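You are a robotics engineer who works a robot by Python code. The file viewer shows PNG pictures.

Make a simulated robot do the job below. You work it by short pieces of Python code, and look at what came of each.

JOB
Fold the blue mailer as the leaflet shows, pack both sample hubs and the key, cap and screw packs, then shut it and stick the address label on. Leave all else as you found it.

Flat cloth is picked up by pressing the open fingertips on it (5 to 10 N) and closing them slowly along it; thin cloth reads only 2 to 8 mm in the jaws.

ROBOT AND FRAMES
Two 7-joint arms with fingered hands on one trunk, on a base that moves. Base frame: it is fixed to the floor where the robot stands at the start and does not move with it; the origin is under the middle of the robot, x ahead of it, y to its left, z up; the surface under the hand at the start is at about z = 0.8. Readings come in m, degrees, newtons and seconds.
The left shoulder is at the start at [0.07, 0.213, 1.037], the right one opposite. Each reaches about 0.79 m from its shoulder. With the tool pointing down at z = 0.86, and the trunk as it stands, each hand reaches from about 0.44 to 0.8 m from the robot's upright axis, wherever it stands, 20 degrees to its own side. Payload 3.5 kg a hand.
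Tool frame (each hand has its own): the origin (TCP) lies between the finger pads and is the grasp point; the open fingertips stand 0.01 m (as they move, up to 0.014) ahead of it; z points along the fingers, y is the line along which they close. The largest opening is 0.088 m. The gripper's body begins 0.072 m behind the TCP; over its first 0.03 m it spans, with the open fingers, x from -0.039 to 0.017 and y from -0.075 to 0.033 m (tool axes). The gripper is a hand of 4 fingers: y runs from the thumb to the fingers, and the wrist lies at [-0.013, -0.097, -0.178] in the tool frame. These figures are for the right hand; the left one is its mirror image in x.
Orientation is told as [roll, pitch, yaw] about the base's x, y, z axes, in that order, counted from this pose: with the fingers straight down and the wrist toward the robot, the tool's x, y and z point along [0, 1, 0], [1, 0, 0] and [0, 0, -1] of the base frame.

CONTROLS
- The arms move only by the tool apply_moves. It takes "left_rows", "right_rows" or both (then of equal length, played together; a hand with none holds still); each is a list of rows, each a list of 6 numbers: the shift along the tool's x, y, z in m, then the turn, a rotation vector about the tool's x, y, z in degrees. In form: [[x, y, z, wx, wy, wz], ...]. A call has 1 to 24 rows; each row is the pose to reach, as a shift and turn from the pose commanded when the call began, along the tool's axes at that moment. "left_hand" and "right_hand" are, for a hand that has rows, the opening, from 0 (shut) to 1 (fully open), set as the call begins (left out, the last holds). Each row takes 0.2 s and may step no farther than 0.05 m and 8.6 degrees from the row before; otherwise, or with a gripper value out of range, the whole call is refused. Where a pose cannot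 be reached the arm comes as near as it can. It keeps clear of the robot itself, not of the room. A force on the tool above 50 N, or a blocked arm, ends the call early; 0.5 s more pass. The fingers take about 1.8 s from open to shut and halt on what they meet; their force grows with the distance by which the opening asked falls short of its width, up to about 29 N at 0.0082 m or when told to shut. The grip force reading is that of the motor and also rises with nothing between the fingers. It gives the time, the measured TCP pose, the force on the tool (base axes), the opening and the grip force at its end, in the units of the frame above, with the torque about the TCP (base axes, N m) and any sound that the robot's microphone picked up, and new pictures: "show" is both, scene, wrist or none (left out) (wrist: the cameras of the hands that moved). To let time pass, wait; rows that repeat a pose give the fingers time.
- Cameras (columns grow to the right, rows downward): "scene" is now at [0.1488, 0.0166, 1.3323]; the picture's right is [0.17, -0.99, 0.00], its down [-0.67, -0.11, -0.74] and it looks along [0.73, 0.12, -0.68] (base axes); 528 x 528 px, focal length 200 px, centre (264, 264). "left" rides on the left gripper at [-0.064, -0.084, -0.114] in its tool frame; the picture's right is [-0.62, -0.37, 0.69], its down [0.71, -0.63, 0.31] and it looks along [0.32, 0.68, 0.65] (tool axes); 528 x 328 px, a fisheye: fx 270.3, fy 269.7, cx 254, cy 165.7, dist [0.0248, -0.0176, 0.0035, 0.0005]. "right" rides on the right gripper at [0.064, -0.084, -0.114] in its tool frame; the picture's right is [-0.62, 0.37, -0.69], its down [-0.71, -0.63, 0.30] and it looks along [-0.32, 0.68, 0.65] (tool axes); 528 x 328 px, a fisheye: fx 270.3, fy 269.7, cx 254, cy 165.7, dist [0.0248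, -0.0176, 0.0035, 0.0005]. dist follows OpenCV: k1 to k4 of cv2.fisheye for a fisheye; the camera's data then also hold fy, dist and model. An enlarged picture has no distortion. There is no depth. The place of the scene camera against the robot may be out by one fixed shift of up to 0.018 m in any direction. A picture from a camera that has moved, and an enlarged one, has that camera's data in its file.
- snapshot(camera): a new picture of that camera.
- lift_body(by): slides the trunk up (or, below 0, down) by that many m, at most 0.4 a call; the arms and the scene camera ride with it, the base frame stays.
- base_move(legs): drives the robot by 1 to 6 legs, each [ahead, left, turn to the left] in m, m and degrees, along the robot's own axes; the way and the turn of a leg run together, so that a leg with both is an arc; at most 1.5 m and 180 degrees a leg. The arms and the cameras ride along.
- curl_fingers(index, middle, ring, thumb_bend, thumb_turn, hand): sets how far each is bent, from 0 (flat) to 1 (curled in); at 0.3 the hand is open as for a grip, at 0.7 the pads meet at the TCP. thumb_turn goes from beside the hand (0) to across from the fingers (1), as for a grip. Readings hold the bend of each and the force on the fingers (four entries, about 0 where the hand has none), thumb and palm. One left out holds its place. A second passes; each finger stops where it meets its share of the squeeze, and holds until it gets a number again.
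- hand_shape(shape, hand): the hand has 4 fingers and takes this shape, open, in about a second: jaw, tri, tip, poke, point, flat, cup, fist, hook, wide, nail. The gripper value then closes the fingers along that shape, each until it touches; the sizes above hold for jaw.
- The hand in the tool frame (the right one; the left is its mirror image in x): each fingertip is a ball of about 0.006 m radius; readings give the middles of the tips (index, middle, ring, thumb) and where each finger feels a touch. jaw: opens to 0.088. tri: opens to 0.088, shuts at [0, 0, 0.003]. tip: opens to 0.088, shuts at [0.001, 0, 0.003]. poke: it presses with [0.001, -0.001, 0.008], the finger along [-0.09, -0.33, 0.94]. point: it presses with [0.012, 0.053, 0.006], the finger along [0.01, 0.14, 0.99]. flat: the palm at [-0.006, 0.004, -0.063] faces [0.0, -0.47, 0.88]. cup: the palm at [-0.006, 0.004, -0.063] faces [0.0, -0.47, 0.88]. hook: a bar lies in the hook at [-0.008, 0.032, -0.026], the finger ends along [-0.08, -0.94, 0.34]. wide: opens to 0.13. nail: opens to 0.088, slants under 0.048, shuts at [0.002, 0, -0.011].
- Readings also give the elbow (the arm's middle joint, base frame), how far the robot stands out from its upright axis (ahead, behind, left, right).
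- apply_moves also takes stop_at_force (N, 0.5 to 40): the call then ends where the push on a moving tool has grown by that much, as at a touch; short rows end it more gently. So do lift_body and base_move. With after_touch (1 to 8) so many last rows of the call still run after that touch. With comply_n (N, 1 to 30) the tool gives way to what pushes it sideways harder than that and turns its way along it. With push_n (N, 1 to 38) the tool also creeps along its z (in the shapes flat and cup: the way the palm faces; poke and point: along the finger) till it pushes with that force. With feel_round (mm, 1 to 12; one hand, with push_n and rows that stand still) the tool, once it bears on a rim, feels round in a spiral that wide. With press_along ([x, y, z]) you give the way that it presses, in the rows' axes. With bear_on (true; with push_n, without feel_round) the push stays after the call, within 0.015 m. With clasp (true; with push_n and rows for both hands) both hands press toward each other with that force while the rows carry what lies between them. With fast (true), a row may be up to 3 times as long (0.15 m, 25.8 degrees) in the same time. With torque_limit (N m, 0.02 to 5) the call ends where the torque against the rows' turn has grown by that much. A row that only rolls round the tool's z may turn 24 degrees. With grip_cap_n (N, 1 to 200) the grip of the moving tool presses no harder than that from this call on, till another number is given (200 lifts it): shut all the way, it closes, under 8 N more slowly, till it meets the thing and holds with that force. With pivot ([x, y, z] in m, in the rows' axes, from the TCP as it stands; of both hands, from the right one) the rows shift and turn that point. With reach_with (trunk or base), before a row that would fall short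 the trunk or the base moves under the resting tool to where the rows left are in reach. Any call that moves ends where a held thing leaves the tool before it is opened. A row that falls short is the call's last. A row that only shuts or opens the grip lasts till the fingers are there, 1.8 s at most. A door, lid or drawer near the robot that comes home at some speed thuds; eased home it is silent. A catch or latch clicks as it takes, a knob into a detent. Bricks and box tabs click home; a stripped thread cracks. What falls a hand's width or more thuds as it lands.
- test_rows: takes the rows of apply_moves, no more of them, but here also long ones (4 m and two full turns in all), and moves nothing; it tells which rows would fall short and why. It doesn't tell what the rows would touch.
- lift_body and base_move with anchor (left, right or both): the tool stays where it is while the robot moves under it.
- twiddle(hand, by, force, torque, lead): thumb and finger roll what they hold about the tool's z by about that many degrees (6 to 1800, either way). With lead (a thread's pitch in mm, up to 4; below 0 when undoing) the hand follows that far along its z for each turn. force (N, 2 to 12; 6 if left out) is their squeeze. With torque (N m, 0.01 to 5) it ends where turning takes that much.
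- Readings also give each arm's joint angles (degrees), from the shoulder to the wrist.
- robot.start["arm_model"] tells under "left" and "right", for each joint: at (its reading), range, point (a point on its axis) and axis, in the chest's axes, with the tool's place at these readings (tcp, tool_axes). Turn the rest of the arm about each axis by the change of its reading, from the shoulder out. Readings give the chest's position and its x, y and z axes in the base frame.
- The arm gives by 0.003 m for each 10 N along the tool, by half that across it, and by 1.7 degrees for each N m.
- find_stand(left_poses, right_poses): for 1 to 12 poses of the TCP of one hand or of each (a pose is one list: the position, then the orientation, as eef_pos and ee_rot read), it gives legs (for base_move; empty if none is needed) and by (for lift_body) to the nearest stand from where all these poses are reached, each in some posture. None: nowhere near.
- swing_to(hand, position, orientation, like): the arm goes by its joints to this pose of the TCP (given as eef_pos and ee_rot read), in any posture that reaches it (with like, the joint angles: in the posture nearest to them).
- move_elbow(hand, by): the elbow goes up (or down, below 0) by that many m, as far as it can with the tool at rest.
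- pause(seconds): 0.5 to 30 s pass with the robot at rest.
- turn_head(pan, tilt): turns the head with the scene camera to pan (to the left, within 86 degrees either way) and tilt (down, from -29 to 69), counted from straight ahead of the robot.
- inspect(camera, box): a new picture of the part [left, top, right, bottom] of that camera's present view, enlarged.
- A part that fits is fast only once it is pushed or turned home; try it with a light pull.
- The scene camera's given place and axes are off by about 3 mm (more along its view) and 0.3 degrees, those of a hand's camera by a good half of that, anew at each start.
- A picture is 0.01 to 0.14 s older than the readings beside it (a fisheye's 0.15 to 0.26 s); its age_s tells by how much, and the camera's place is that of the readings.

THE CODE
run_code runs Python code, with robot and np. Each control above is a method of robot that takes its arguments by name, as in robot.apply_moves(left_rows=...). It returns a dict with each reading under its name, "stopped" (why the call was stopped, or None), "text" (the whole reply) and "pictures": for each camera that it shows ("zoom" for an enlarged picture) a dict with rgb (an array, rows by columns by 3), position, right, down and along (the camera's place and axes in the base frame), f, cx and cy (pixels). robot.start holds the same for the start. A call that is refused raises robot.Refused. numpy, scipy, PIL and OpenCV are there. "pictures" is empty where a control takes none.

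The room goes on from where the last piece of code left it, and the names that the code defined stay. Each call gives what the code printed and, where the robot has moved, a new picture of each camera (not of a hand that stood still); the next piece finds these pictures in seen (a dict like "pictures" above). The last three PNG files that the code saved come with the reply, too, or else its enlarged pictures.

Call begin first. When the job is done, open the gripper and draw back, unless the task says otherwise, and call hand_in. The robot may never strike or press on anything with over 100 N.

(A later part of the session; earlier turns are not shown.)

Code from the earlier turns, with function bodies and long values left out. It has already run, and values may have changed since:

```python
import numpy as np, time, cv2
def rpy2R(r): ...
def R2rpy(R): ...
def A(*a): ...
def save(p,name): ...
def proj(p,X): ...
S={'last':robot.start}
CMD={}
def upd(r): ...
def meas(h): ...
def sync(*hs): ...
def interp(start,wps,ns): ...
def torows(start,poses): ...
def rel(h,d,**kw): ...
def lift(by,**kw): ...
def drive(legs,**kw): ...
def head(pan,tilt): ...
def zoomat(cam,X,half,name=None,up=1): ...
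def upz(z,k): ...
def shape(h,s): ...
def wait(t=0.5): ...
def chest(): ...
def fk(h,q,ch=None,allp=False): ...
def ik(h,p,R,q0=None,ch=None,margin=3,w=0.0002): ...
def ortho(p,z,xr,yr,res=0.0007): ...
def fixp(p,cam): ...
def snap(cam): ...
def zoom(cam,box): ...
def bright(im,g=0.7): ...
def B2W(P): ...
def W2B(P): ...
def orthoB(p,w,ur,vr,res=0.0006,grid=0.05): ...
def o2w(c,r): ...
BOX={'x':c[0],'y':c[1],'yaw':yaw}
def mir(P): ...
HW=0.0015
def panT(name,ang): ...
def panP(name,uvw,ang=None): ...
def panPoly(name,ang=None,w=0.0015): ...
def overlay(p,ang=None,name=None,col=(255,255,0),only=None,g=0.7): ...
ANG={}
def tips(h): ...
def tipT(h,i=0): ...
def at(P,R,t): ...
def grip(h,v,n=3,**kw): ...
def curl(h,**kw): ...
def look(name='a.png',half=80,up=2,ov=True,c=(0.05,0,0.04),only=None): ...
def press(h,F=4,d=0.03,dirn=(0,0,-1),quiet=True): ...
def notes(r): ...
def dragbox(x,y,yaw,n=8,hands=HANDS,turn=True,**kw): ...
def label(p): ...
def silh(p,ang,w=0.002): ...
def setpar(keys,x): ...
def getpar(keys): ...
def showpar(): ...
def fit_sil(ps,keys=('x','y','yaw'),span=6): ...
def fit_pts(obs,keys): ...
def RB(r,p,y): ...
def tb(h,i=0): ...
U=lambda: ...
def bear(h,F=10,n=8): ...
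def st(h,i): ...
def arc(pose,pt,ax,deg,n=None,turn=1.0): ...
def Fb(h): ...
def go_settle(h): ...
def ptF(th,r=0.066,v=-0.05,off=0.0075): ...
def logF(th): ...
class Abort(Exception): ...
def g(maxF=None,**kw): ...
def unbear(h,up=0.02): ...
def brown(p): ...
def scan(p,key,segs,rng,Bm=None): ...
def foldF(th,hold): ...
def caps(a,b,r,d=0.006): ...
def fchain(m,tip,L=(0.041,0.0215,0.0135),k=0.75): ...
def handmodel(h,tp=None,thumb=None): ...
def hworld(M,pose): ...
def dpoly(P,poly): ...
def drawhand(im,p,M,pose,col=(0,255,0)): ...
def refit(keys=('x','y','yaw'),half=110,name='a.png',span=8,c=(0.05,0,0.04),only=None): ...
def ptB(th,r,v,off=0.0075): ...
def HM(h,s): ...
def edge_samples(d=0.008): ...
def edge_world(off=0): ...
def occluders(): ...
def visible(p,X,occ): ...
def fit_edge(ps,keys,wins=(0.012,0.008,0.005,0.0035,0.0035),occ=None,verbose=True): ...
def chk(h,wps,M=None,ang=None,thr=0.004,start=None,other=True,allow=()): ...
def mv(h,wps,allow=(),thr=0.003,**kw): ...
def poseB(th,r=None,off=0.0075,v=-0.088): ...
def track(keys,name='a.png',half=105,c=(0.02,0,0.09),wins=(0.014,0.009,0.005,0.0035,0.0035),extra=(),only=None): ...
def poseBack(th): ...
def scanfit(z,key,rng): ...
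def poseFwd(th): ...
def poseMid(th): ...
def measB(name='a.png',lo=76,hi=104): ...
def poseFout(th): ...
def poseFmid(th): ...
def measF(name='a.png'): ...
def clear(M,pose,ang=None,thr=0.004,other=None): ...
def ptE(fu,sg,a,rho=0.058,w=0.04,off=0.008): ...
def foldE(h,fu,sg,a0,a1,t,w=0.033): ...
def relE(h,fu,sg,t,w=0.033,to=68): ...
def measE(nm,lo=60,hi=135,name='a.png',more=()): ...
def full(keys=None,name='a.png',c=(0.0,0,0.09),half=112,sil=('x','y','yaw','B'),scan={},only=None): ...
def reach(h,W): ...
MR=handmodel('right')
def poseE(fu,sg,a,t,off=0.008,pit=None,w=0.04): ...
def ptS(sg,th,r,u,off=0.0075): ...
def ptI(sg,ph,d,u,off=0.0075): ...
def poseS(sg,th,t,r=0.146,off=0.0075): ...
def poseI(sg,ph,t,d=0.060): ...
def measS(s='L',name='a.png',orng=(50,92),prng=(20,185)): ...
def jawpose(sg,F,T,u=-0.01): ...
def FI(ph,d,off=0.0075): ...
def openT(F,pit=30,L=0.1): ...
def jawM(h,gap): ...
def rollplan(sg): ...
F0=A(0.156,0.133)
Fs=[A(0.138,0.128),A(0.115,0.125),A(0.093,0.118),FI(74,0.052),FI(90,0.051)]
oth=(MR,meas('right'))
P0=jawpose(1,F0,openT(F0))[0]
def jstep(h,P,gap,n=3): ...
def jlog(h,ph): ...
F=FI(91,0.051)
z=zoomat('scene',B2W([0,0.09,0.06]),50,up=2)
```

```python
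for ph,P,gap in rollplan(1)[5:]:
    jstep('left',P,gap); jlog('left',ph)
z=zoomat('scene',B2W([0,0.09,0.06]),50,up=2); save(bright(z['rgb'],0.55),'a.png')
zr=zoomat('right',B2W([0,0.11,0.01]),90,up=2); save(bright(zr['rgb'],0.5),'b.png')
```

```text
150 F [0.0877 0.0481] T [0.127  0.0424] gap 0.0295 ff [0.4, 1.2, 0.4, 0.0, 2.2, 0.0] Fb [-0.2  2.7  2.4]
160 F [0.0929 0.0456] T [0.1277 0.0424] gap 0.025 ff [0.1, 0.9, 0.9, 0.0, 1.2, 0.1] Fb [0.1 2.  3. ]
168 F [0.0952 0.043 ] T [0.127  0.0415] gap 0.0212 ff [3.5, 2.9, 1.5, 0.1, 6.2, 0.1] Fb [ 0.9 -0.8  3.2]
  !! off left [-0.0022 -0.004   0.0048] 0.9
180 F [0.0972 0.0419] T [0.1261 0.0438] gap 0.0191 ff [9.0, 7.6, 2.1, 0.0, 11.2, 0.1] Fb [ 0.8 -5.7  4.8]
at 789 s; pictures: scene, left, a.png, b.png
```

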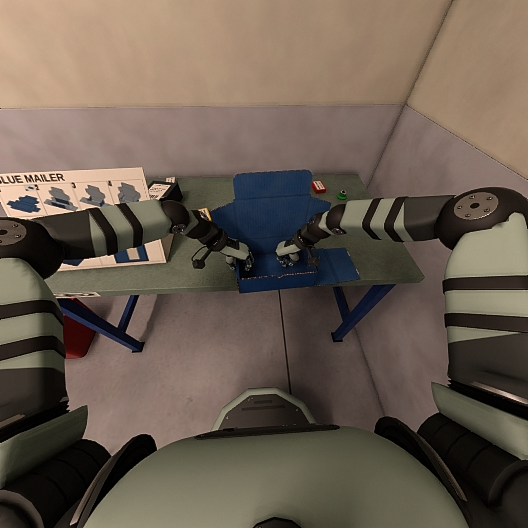

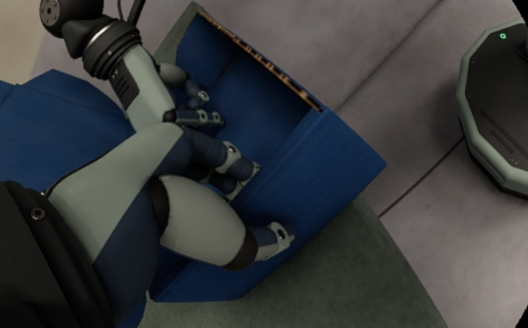

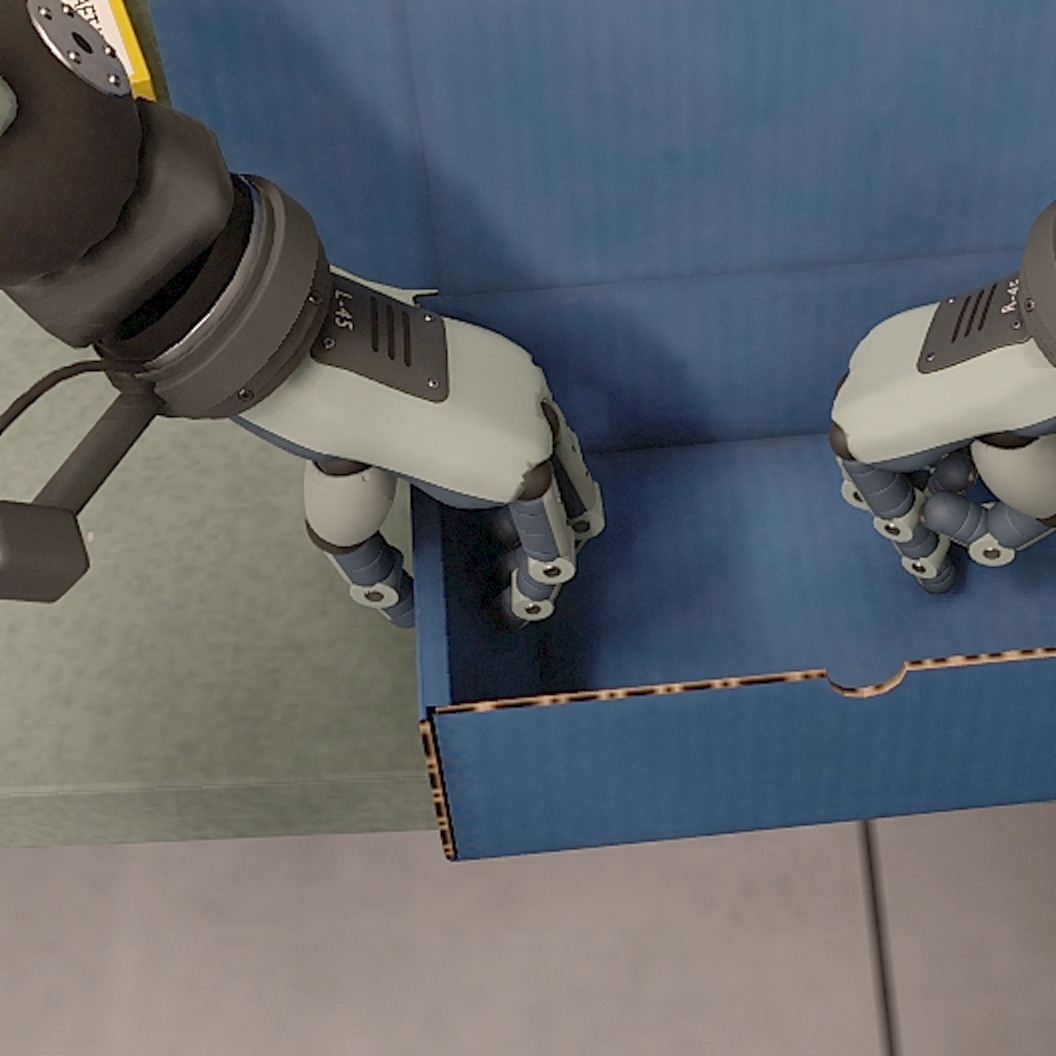

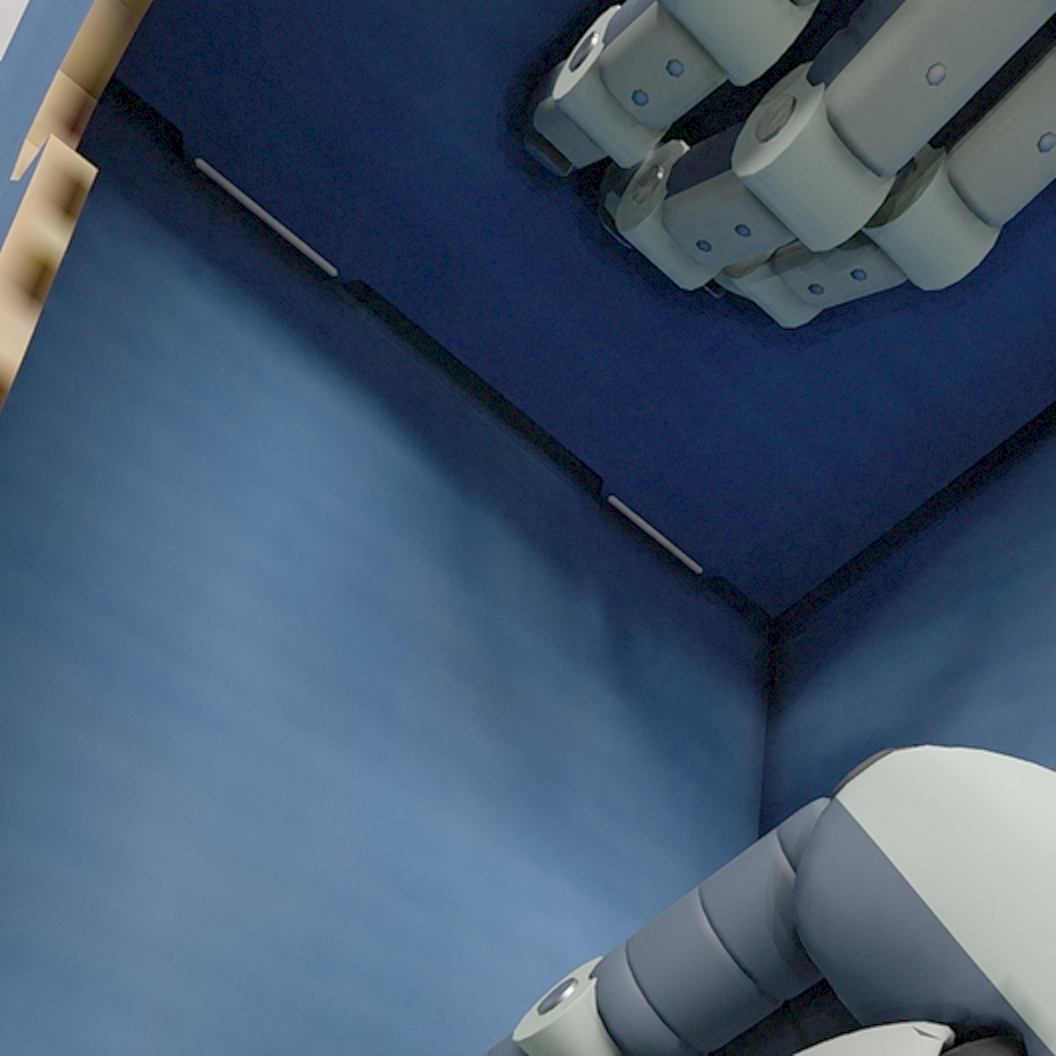

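```python
r=upd(robot.apply_moves(left_rows=torows(CMD['left'],[(CMD['left'][0]+U()@A(0,-0.001,0.0025),CMD['left'][1])]*3))); sync('left'); jlog('left',0); notes(r)
r=grip('left',0.0,6,grip_cap_n=200); jlog('left',0); print(r['text'])
zr=zoomat('right',B2W([0,0.11,0.01]),90,up=2); save(bright(zr['rgb'],0.5),'b.png')
```

```text
0 F [0.097  0.0424] T [0.1258 0.0445] gap 0.0188 ff [8.6, 6.3, 2.0, 0.0, 10.3, 0.0] Fb [ 2.  -5.   2.8]
0 F [0.0962 0.0425] T [0.1245 0.0449] gap 0.0158 ff [15.8, 10.0, 3.7, 0.0, 24.3, 0.0] Fb [ 0.6 -4.2  2.5]
clock: 791.0
left_eef_pos: [0.414, 0.0394, 0.8458]
left_ee_rot: [0.3, 2.2, -85.0]
left_contact_force: [-0.5, -3.1, 3.0]
left_mean force: [0.93, -4.14, 2.5]
left_torque: [-0.24, -0.05, -0.16]
left_finger_gap: 0.0158
left_grasp_force: 29.0
left_shape: jaw
left_bend: [0.63, 0.61, 0.62, 0.64, 1.0]
left_finger forces: [15.8, 10.0, 3.7, 0.0, 24.3, 0.0]
left_fingertips: [[-0.0023, 0.015, 0.0023], [0.0102, 0.0163, 0.0027], [0.0231, 0.015, -0.0003], [0.001, -0.0121, 0.0014]]
left_touch: [[-0.0022, 0.0121, 0.0034], [0.0104, 0.0136, 0.0062], [0.0242, 0.0105, 0.0005], [0.0009, -0.0093, 0.0018]]
left_joint angles: [110.0, 27.0, 57.8, 87.7, 31.5, -30.4, -101.7]
left_elbow: [0.2258, 0.3046, 1.1489]
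right_eef_pos: [0.4482, -0.1141, 0.8122]
right_ee_rot: [0.1, 7.4, 70.2]
right_contact_force: [-2.6, 0.6, 19.0]
right_mean force: [-3.4, 0.61, 19.22]
right_still pressing with: 17
right_torque: [0.13, 0.02, 0.03]
right_finger_gap: 0.0
right_grasp_force: 0.1
right_shape: poke
right_bend: [0.7, 0.93, 0.95, 1.0, 1.0]
right_finger forces: [19.2, 0.1, 0.0, 0.0, 0.0, 0.0]
right_fingertips: [[0.002, 0.0021, 0.0026], [-0.0072, -0.0028, -0.0402], [-0.0216, -0.0056, -0.0462], [0.0053, -0.0019, -0.0341]]
right_touch: [[0.0039, 0.005, 0.0089], -, -, -]
right_joint angles: [115.6, 21.2, 37.6, 86.2, 15.7, -25.2, -80.4]
right_elbow: [0.2398, -0.325, 1.1731]
left joints allow a turn about the tool's z of: [130.0, -150.0]
trunk travel left (down, up): [-0.634, 0.206]
robot x, y, heading: [-0.0987, -0.0264, 1.3]
stands out: [0.594, 0.265, 0.402, 0.379]
chest position: [-0.0996, -0.0298, 1.0725]
chest axes: [[0.9997, 0.0249, -0.0006], [-0.0249, 0.9997, 0.0001], [0.0006, -0.0001, 1.0]]
head pan, tilt: [-3.1, 52.1]
at 791 s; pictures: scene, left, b.png
```

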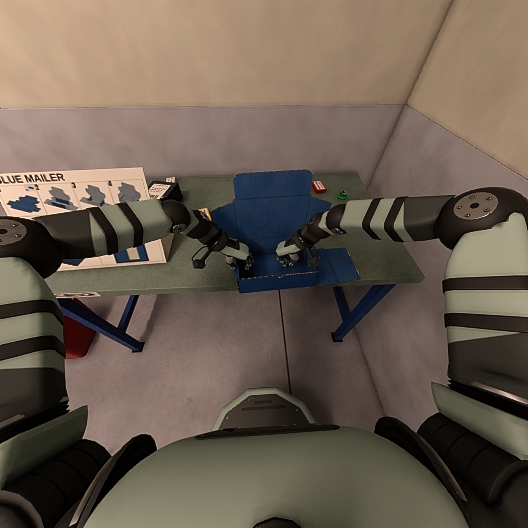

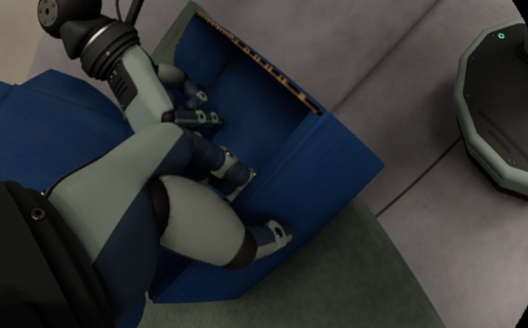

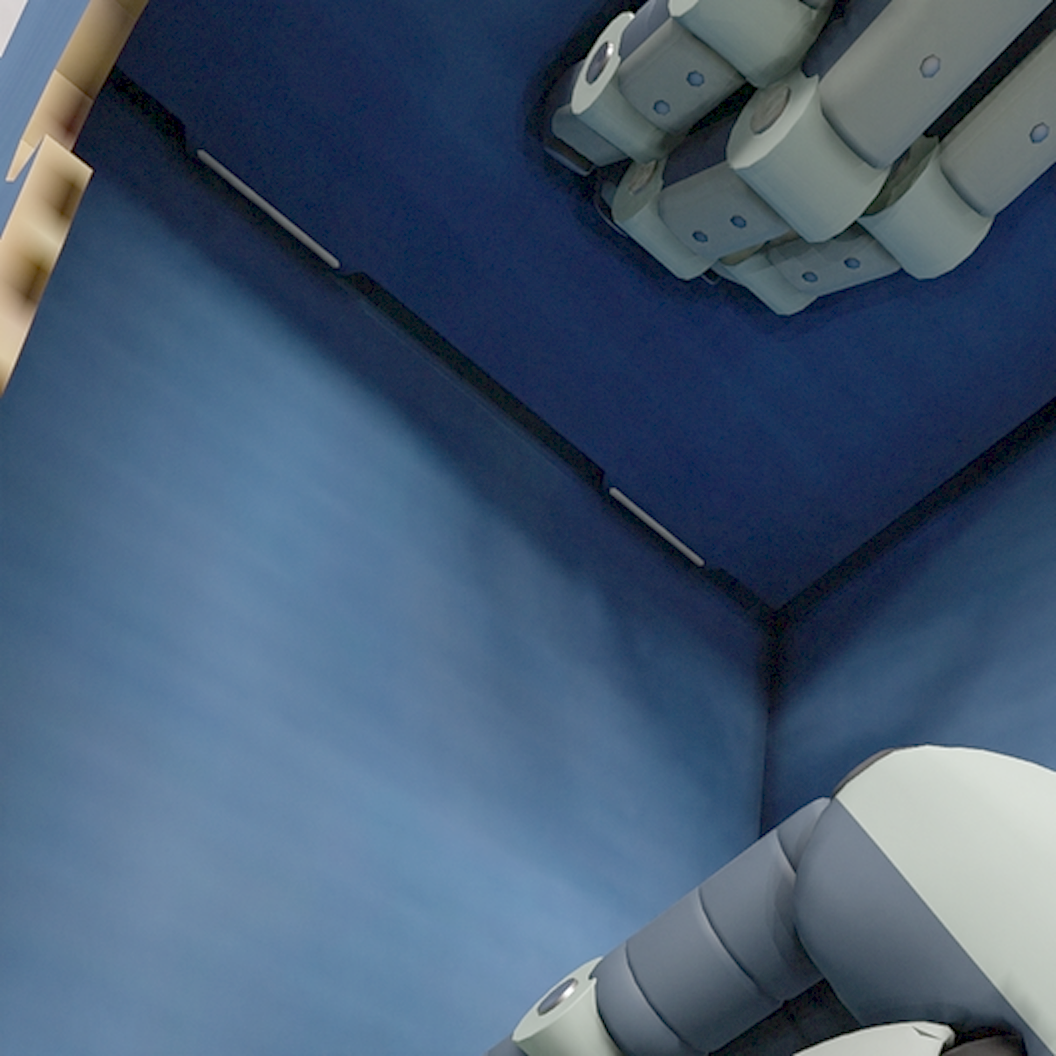

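```python
sync('left')
for k in range(4):
    pt=tips('left')[3]; axp=-(CMD['left'][1]@A(1,0,0))
    W=arc(CMD['left'],pt,axp,4,2)
    if k==0: print('check finger dz',(W[-1][0]+W[-1][1]@tipT('left',1)-tips('left')[1]).round(4))
    assert (W[-1][0]+W[-1][1]@tipT('left',1)-tips('left')[1])[2]>0
    r=g(left=W,hold=2,maxF=20); jlog('left',k)
    if S['last']['left_finger_gap']<0.011: break
zr=zoomat('right',B2W([0,0.11,0.01]),90,up=2); save(bright(zr['rgb'],0.5),'b.png')
z=zoomat('scene',B2W([-0.07,0.11,0.06]),24,up=2); save(bright(z['rgb'],0.55),'a.png')
```

```text
check finger dz [-0.     -0.0001  0.002 ]
0 F [0.099 0.043] T [0.1246 0.0435] gap 0.0149 ff [15.0, 8.1, 3.8, 0.0, 22.6, 0.0] Fb [ 1.1 -4.   0.2]
1 F [0.1004 0.0433] T [0.1247 0.0421] gap 0.015 ff [12.8, 7.6, 3.8, 0.0, 22.1, 0.0] Fb [-0.3 -2.6 -0.3]
2 F [0.1023 0.0474] T [0.1246 0.0444] gap 0.0149 ff [12.7, 6.2, 3.0, 0.0, 21.5, 0.1] Fb [-1.6 -0.5  0.3]
  !! off left [ 0.0014  0.0045 -0.0043] 0.8
3 F [0.108  0.0446] T [0.1244 0.0425] gap 0.0116 ff [11.4, 5.3, 2.4, 0.0, 21.8, 0.1] Fb [ 0.9  2.2 -0.1]
at 795 s; pictures: scene, left, b.png, a.png
```

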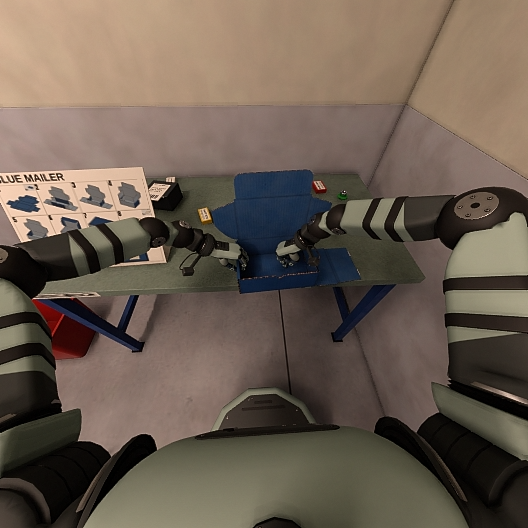

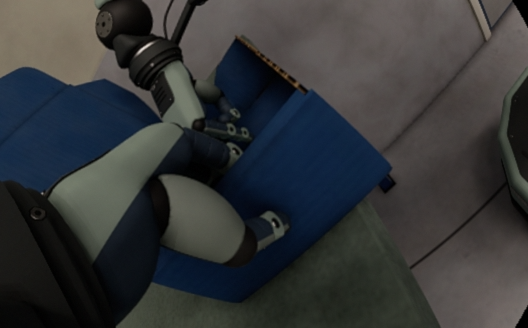

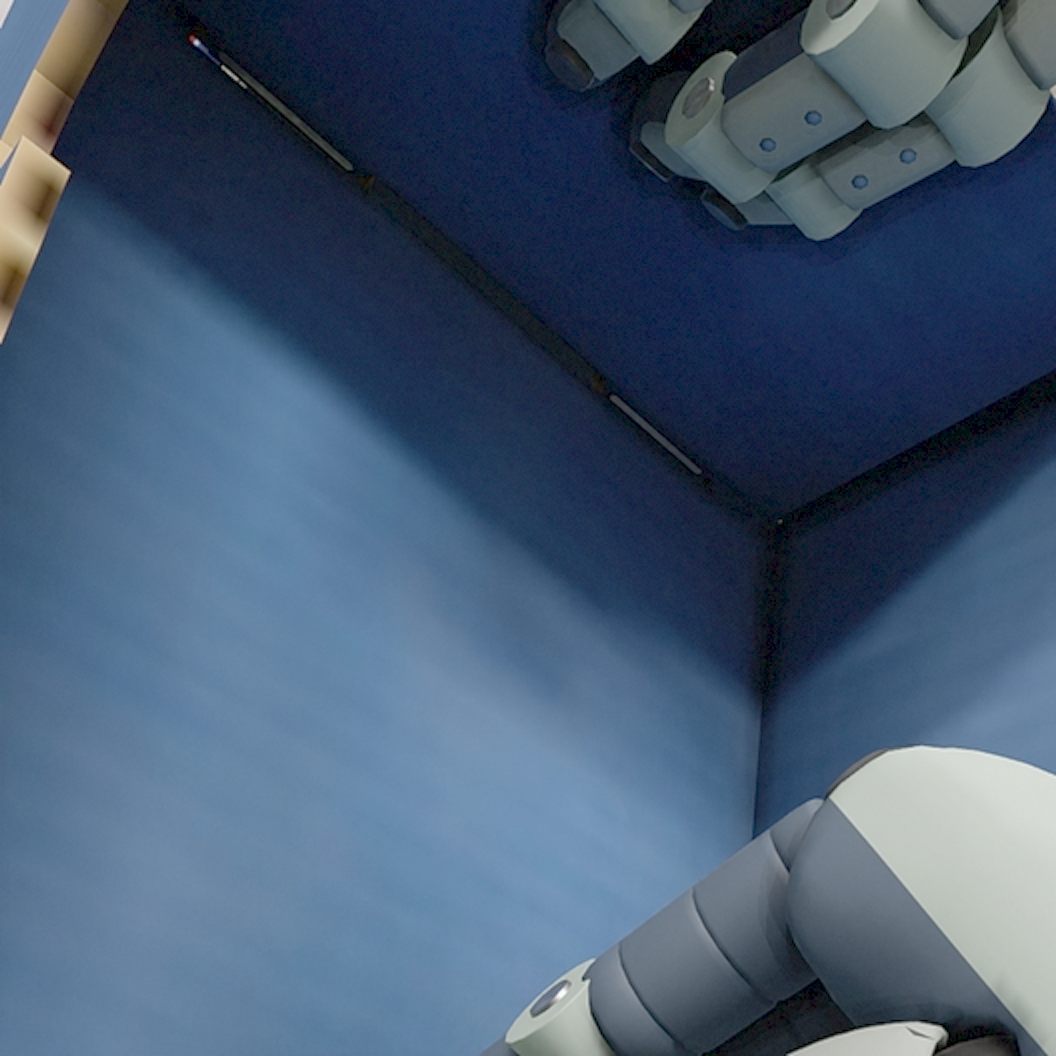

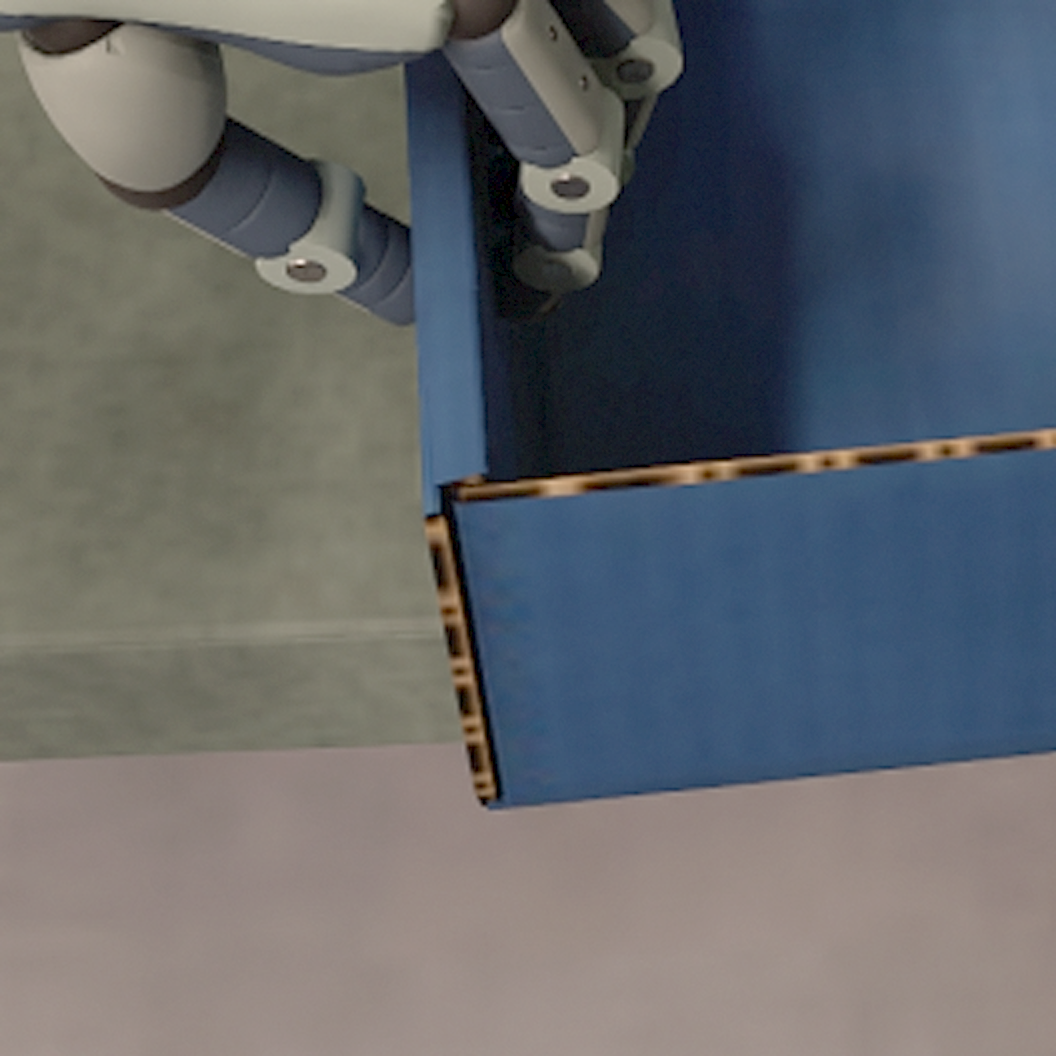

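```python
print([l for l in r['text'].split('\n') if not l.startswith(('left_','right_'))])
for k in range(4):
    pt=tips('left')[3]; axp=(CMD['left'][1]@A(1,0,0))
    r=g(left=arc(CMD['left'],pt,axp,4,2),hold=2,maxF=20); jlog('left',k)
zr=zoomat('right',B2W([0,0.11,0.01]),90,up=2); save(bright(zr['rgb'],0.45),'b.png')
```

```text
['clock: 795.5', "left joints allow a turn about the tool's z of: [140.0, -190.0]", 'trunk travel left (down, up): [-0.634, 0.206]', 'robot x, y, heading: [-0.0987, -0.0264, 1.3]', 'stands out: [0.595, 0.265, 0.449, 0.378]', 'chest position: [-0.0981, -0.0302, 1.0722]', 'chest axes: [[0.9997, 0.025, -0.0017], [-0.025, 0.9997, -0.0011], [0.0017, 0.0012, 1.0]]', 'head pan, tilt: [-3.1, 52.1]']
0 F [0.1073 0.0445] T [0.1239 0.0423] gap 0.0104 ff [12.9, 5.2, 2.6, 0.0, 22.3, 0.1] Fb [ 0.2  1.8 -0. ]
1 F [0.107 0.043] T [0.1236 0.0421] gap 0.0096 ff [11.5, 5.4, 3.1, 0.0, 22.2, 0.0] Fb [1.1 2.4 0.2]
2 F [0.1068 0.0422] T [0.1235 0.0426] gap 0.0096 ff [11.3, 5.7, 2.7, 0.0, 21.7, 0.1] Fb [ 1.2  1.9 -0.3]
3 F [0.1072 0.0423] T [0.1243 0.0443] gap 0.0096 ff [11.4, 6.0, 2.6, 0.0, 22.1, 0.1] Fb [ 1.4  2.2 -0.2]
at 799 s; pictures: scene, left, b.png
```

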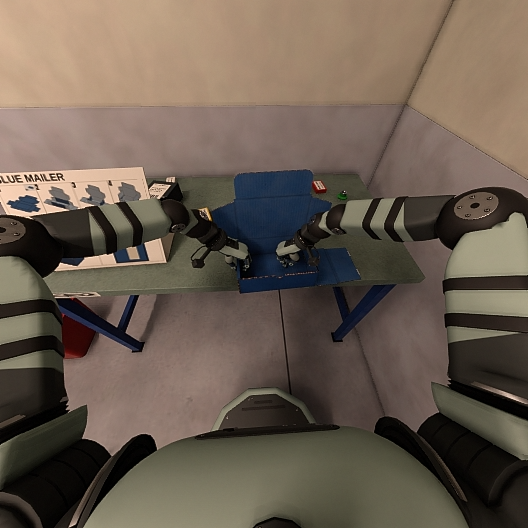

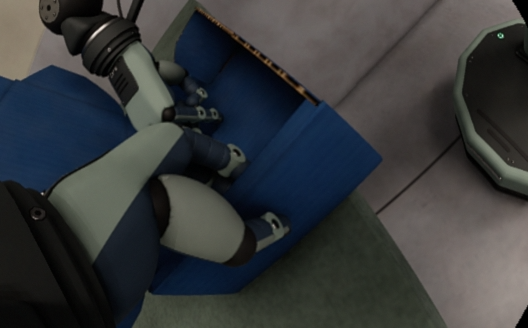

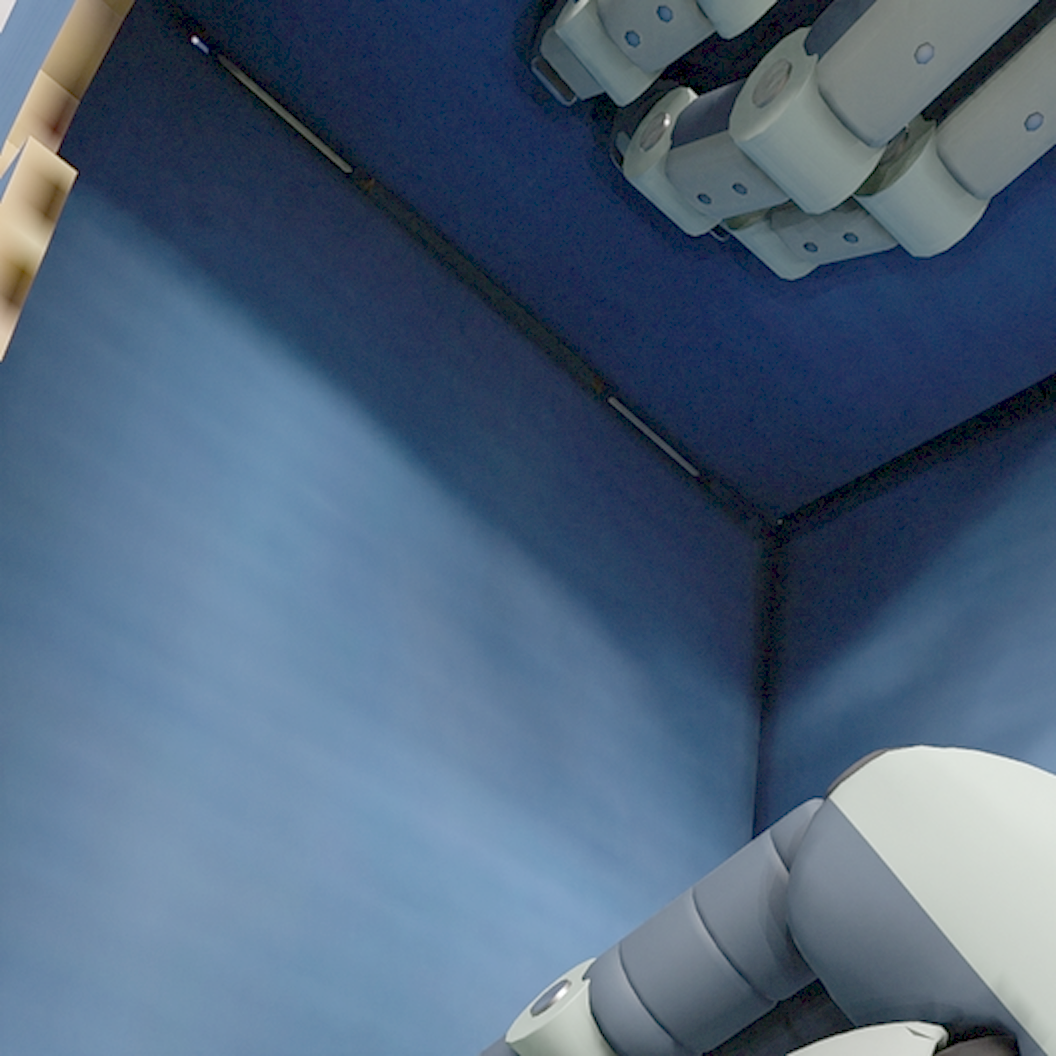

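```python
SEENK=set(S['last'].keys())|set(robot.start.keys())
def upd(r):
    if 'left_eef_pos' in r: S['last']=r
    for l in r['text'].split('\n'):
        if any(w in l.lower() for w in ('sound','click','thud','crack','heard')): print('  ** SOUND:',l)
    return r
print(sorted(SEENK))
for v in (0.16,0.3,0.5):
    r=grip('left',v,4); jlog('left',v)
wait(2)
zr=zoomat('right',B2W([0,0.11,0.01]),90,up=2); save(bright(zr['rgb'],0.45),'b.png')
z=zoomat('scene',B2W([0,0.09,0.06]),50,up=2); save(bright(z['rgb'],0.55),'a.png')
```

```text
['arm_model', 'chest axes', 'chest position', 'clock', 'head pan, tilt', "left joints allow a turn about the tool's z of", 'left_bend', 'left_contact_force', 'left_ee_rot', 'left_eef_pos', 'left_elbow', 'left_finger forces', 'left_finger_gap', 'left_fingertips', 'left_grasp_force', 'left_joint angles', 'left_mean force', 'left_shape', 'left_torque', 'left_touch', 'pictures', 'right_bend', 'right_contact_force', 'right_ee_rot', 'right_eef_pos', 'right_elbow', 'right_finger forces', 'right_finger_gap', 'right_fingertips', 'right_grasp_force', 'right_joint angles', 'right_mean force', 'right_shape', 'right_still pressing with', 'right_torque', 'right_touch', 'robot x, y, heading', 'stands out', 'stopped', 'text', 'trunk travel left (down, up)']
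  ** SOUND: heard: click, click
0.16 F [0.1032 0.0419] T [0.1301 0.0438] gap 0.013 ff [0.1, 0.0, 0.0, 0.1, 0.0, 0.1] Fb [ 0.2  0.8 -0.1]
0.3 F [0.0973 0.0412] T [0.1364 0.043 ] gap 0.0234 ff [0.1, 0.0, 0.1, 0.1, 0.0, 0.0] Fb [-0.2  0.  -0.1]
0.5 F [0.0891 0.0416] T [0.1453 0.0428] gap 0.0434 ff [0.0, 0.0, 0.0, 0.0, 0.0, 0.1] Fb [ 0. -0. -0.]
at 806 s; pictures: scene, left, b.png, a.png
```

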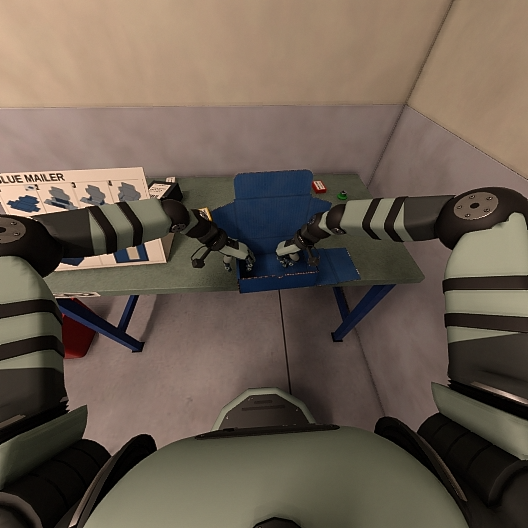

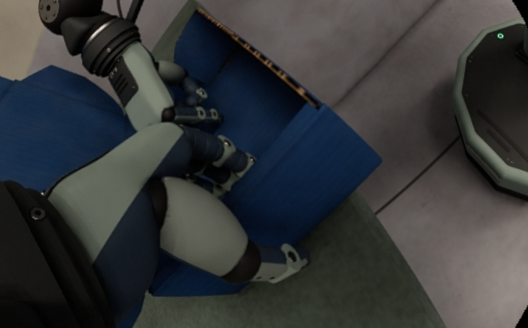

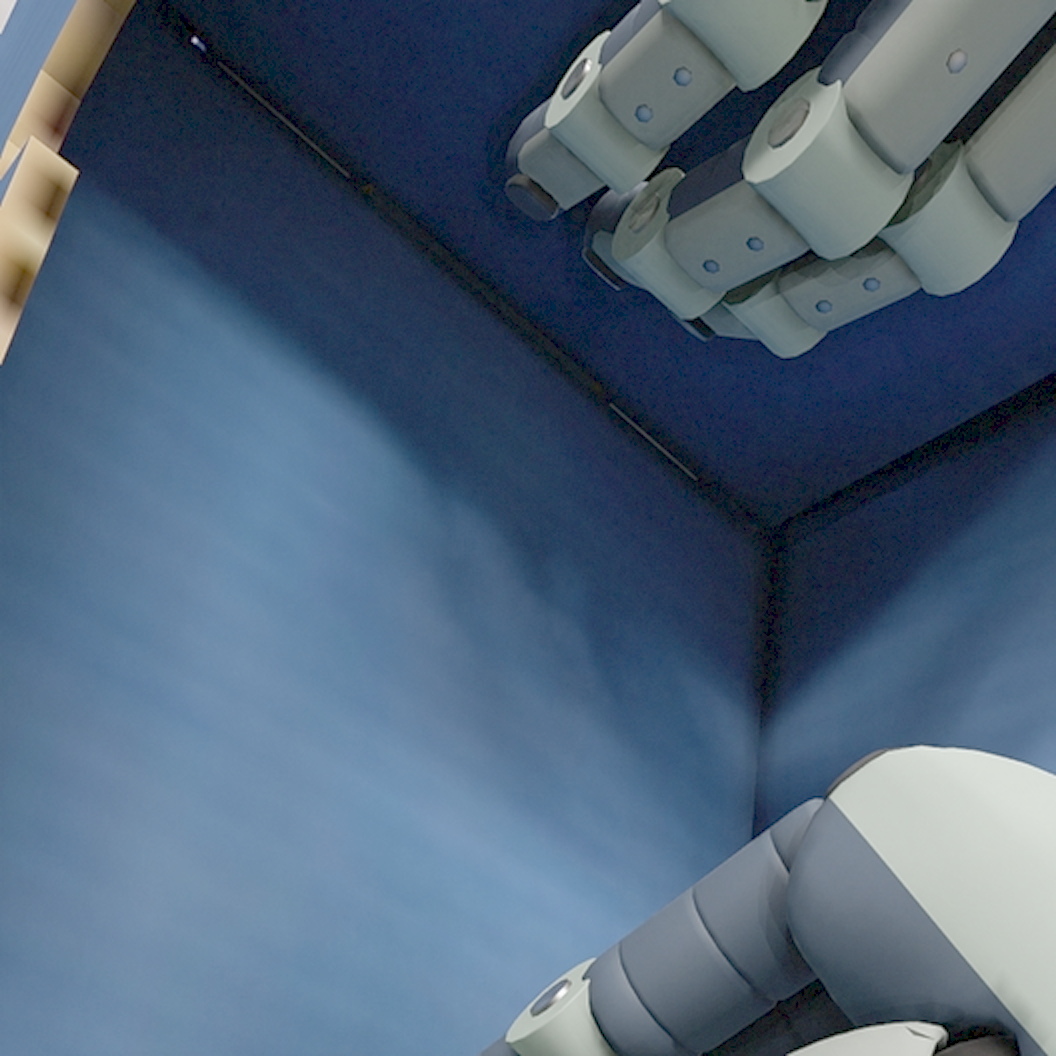

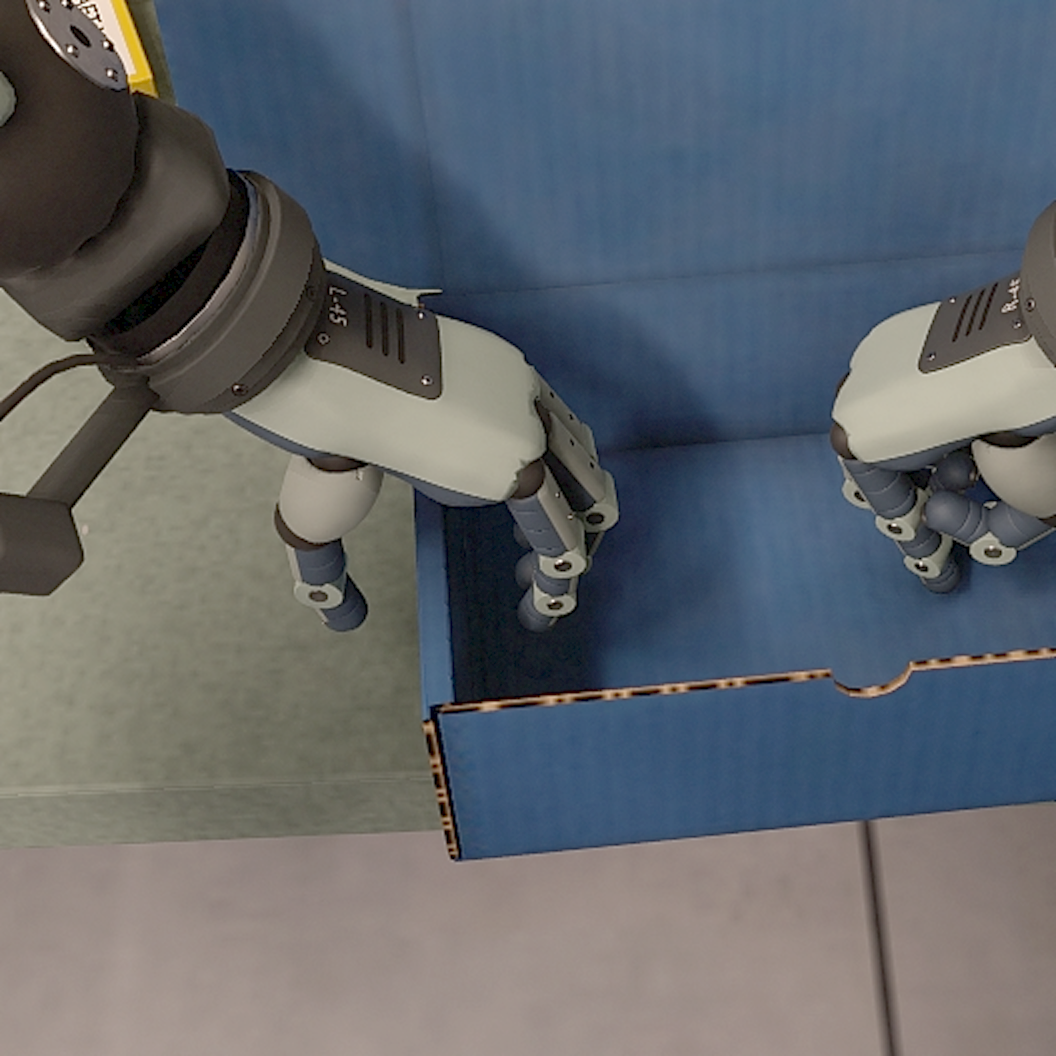

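```python
ANG.update(oL=90,sL=90,iL=90,eFL=90,eBL=90)
unbear('right',0.03)
mv('right',[(CMD['right'][0]+A(0,0,0.10),None),(B2W([-0.06,-0.25,0.16]),RB(0,0,60))])
grip('left',0.0,7,grip_cap_n=22); rel('left',[0,0,0.001],quiet=True)
dragbox(0.432,-0.02,-2,n=6,hands=('left',))
z=full(name='a.png')
```

```text
L p [0.4247, 0.097, 0.8468] rot [-0.1, 2.5, -91.7] F [1.3, -1.1, -1.6] gap 0.0031 ff [14.0, 4.4, 2.6, 0.0, 21.1, 0.1] q [113, 30, 50, 83, 30, -42, -112]
{'x': 0.4468, 'y': -0.0151, 'yaw': 4.7691} {'F': 90.5, 'B': 88.3, 'wR': 0.0, 'lid': -1.6, 'wL': 0.0, 'T': 0.0, 'eFR': 95.7, 'eBR': 91.1, 'eFL': 90.0, 'eBL': 90.0, 'oL': 90.0, 'sL': 90.0, 'iL': 90.0}
  med res mm 0.35 n 419
at 818 s; pictures: scene, right, left, a.png
```

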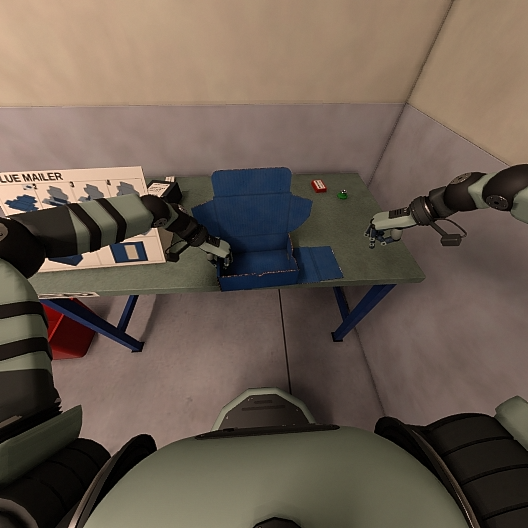

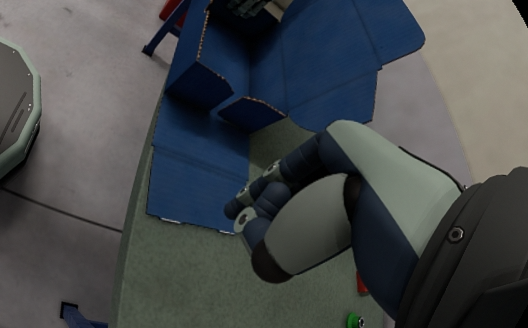

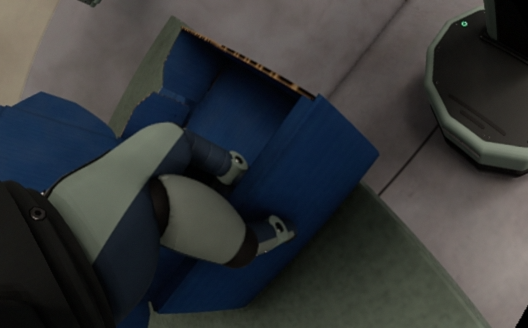

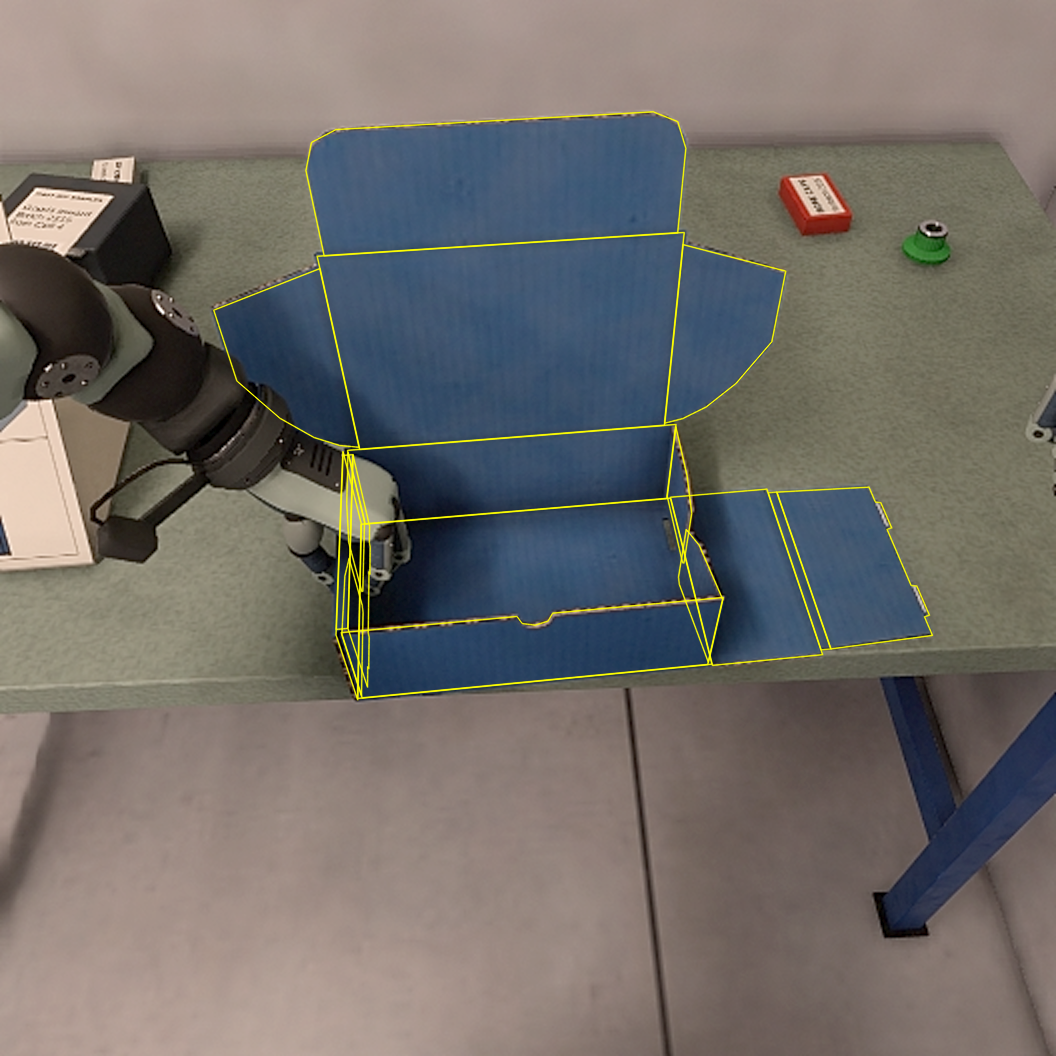

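```python
tR=tipT('right'); Rr=rpy2R([0,-5,30])
mv('right',[at(B2W([0.092,-0.235,0.12]),Rr,tR),at(B2W([0.090,-0.235,0.018]),Rr,tR)])
press('right',1.5,0.02)
g(right=CMD['right'][0]+A(-0.058,-0.004,0),step=0.006,maxF=10); st('right',0)
g(right=CMD['right'][0]+A(0.005,0,0.09))
grip('left',0.5,5); g(left=CMD['left'][0]+A(0,0,0.075))
BOX.update(x=0.43,y=-0.017,yaw=-3); z=full(name='a.png',scan={'eFR':(85,105),'eBR':(80,100)})
```

```text
STOPPED stopped in row 8 (right hand): the force on the tool changed by as much as was asked; the commanded pose now lies on the row's line, as far along as the tool got
[ 0.0333 -0.2345  0.0058] F [0.7 0.2 1.4] [1.6, 0.1, 0.0, 0.0, 0.0, 0.0]  [[0.0039, 0.001, 0.0069], -, -, -]
{'x': 0.4374, 'y': -0.0142, 'yaw': 0.4896} {'F': 90.7, 'B': 88.6, 'wR': 0.0, 'lid': -1.8, 'wL': 0.0, 'T': 0.0, 'eFR': 90.2, 'eBR': 89.7, 'eFL': 90.0, 'eBL': 90.0, 'oL': 90.0, 'sL': 90.0, 'iL': 90.0}
  med res mm 0.39 n 439
at 831 s; pictures: scene, right, left, a.png
```

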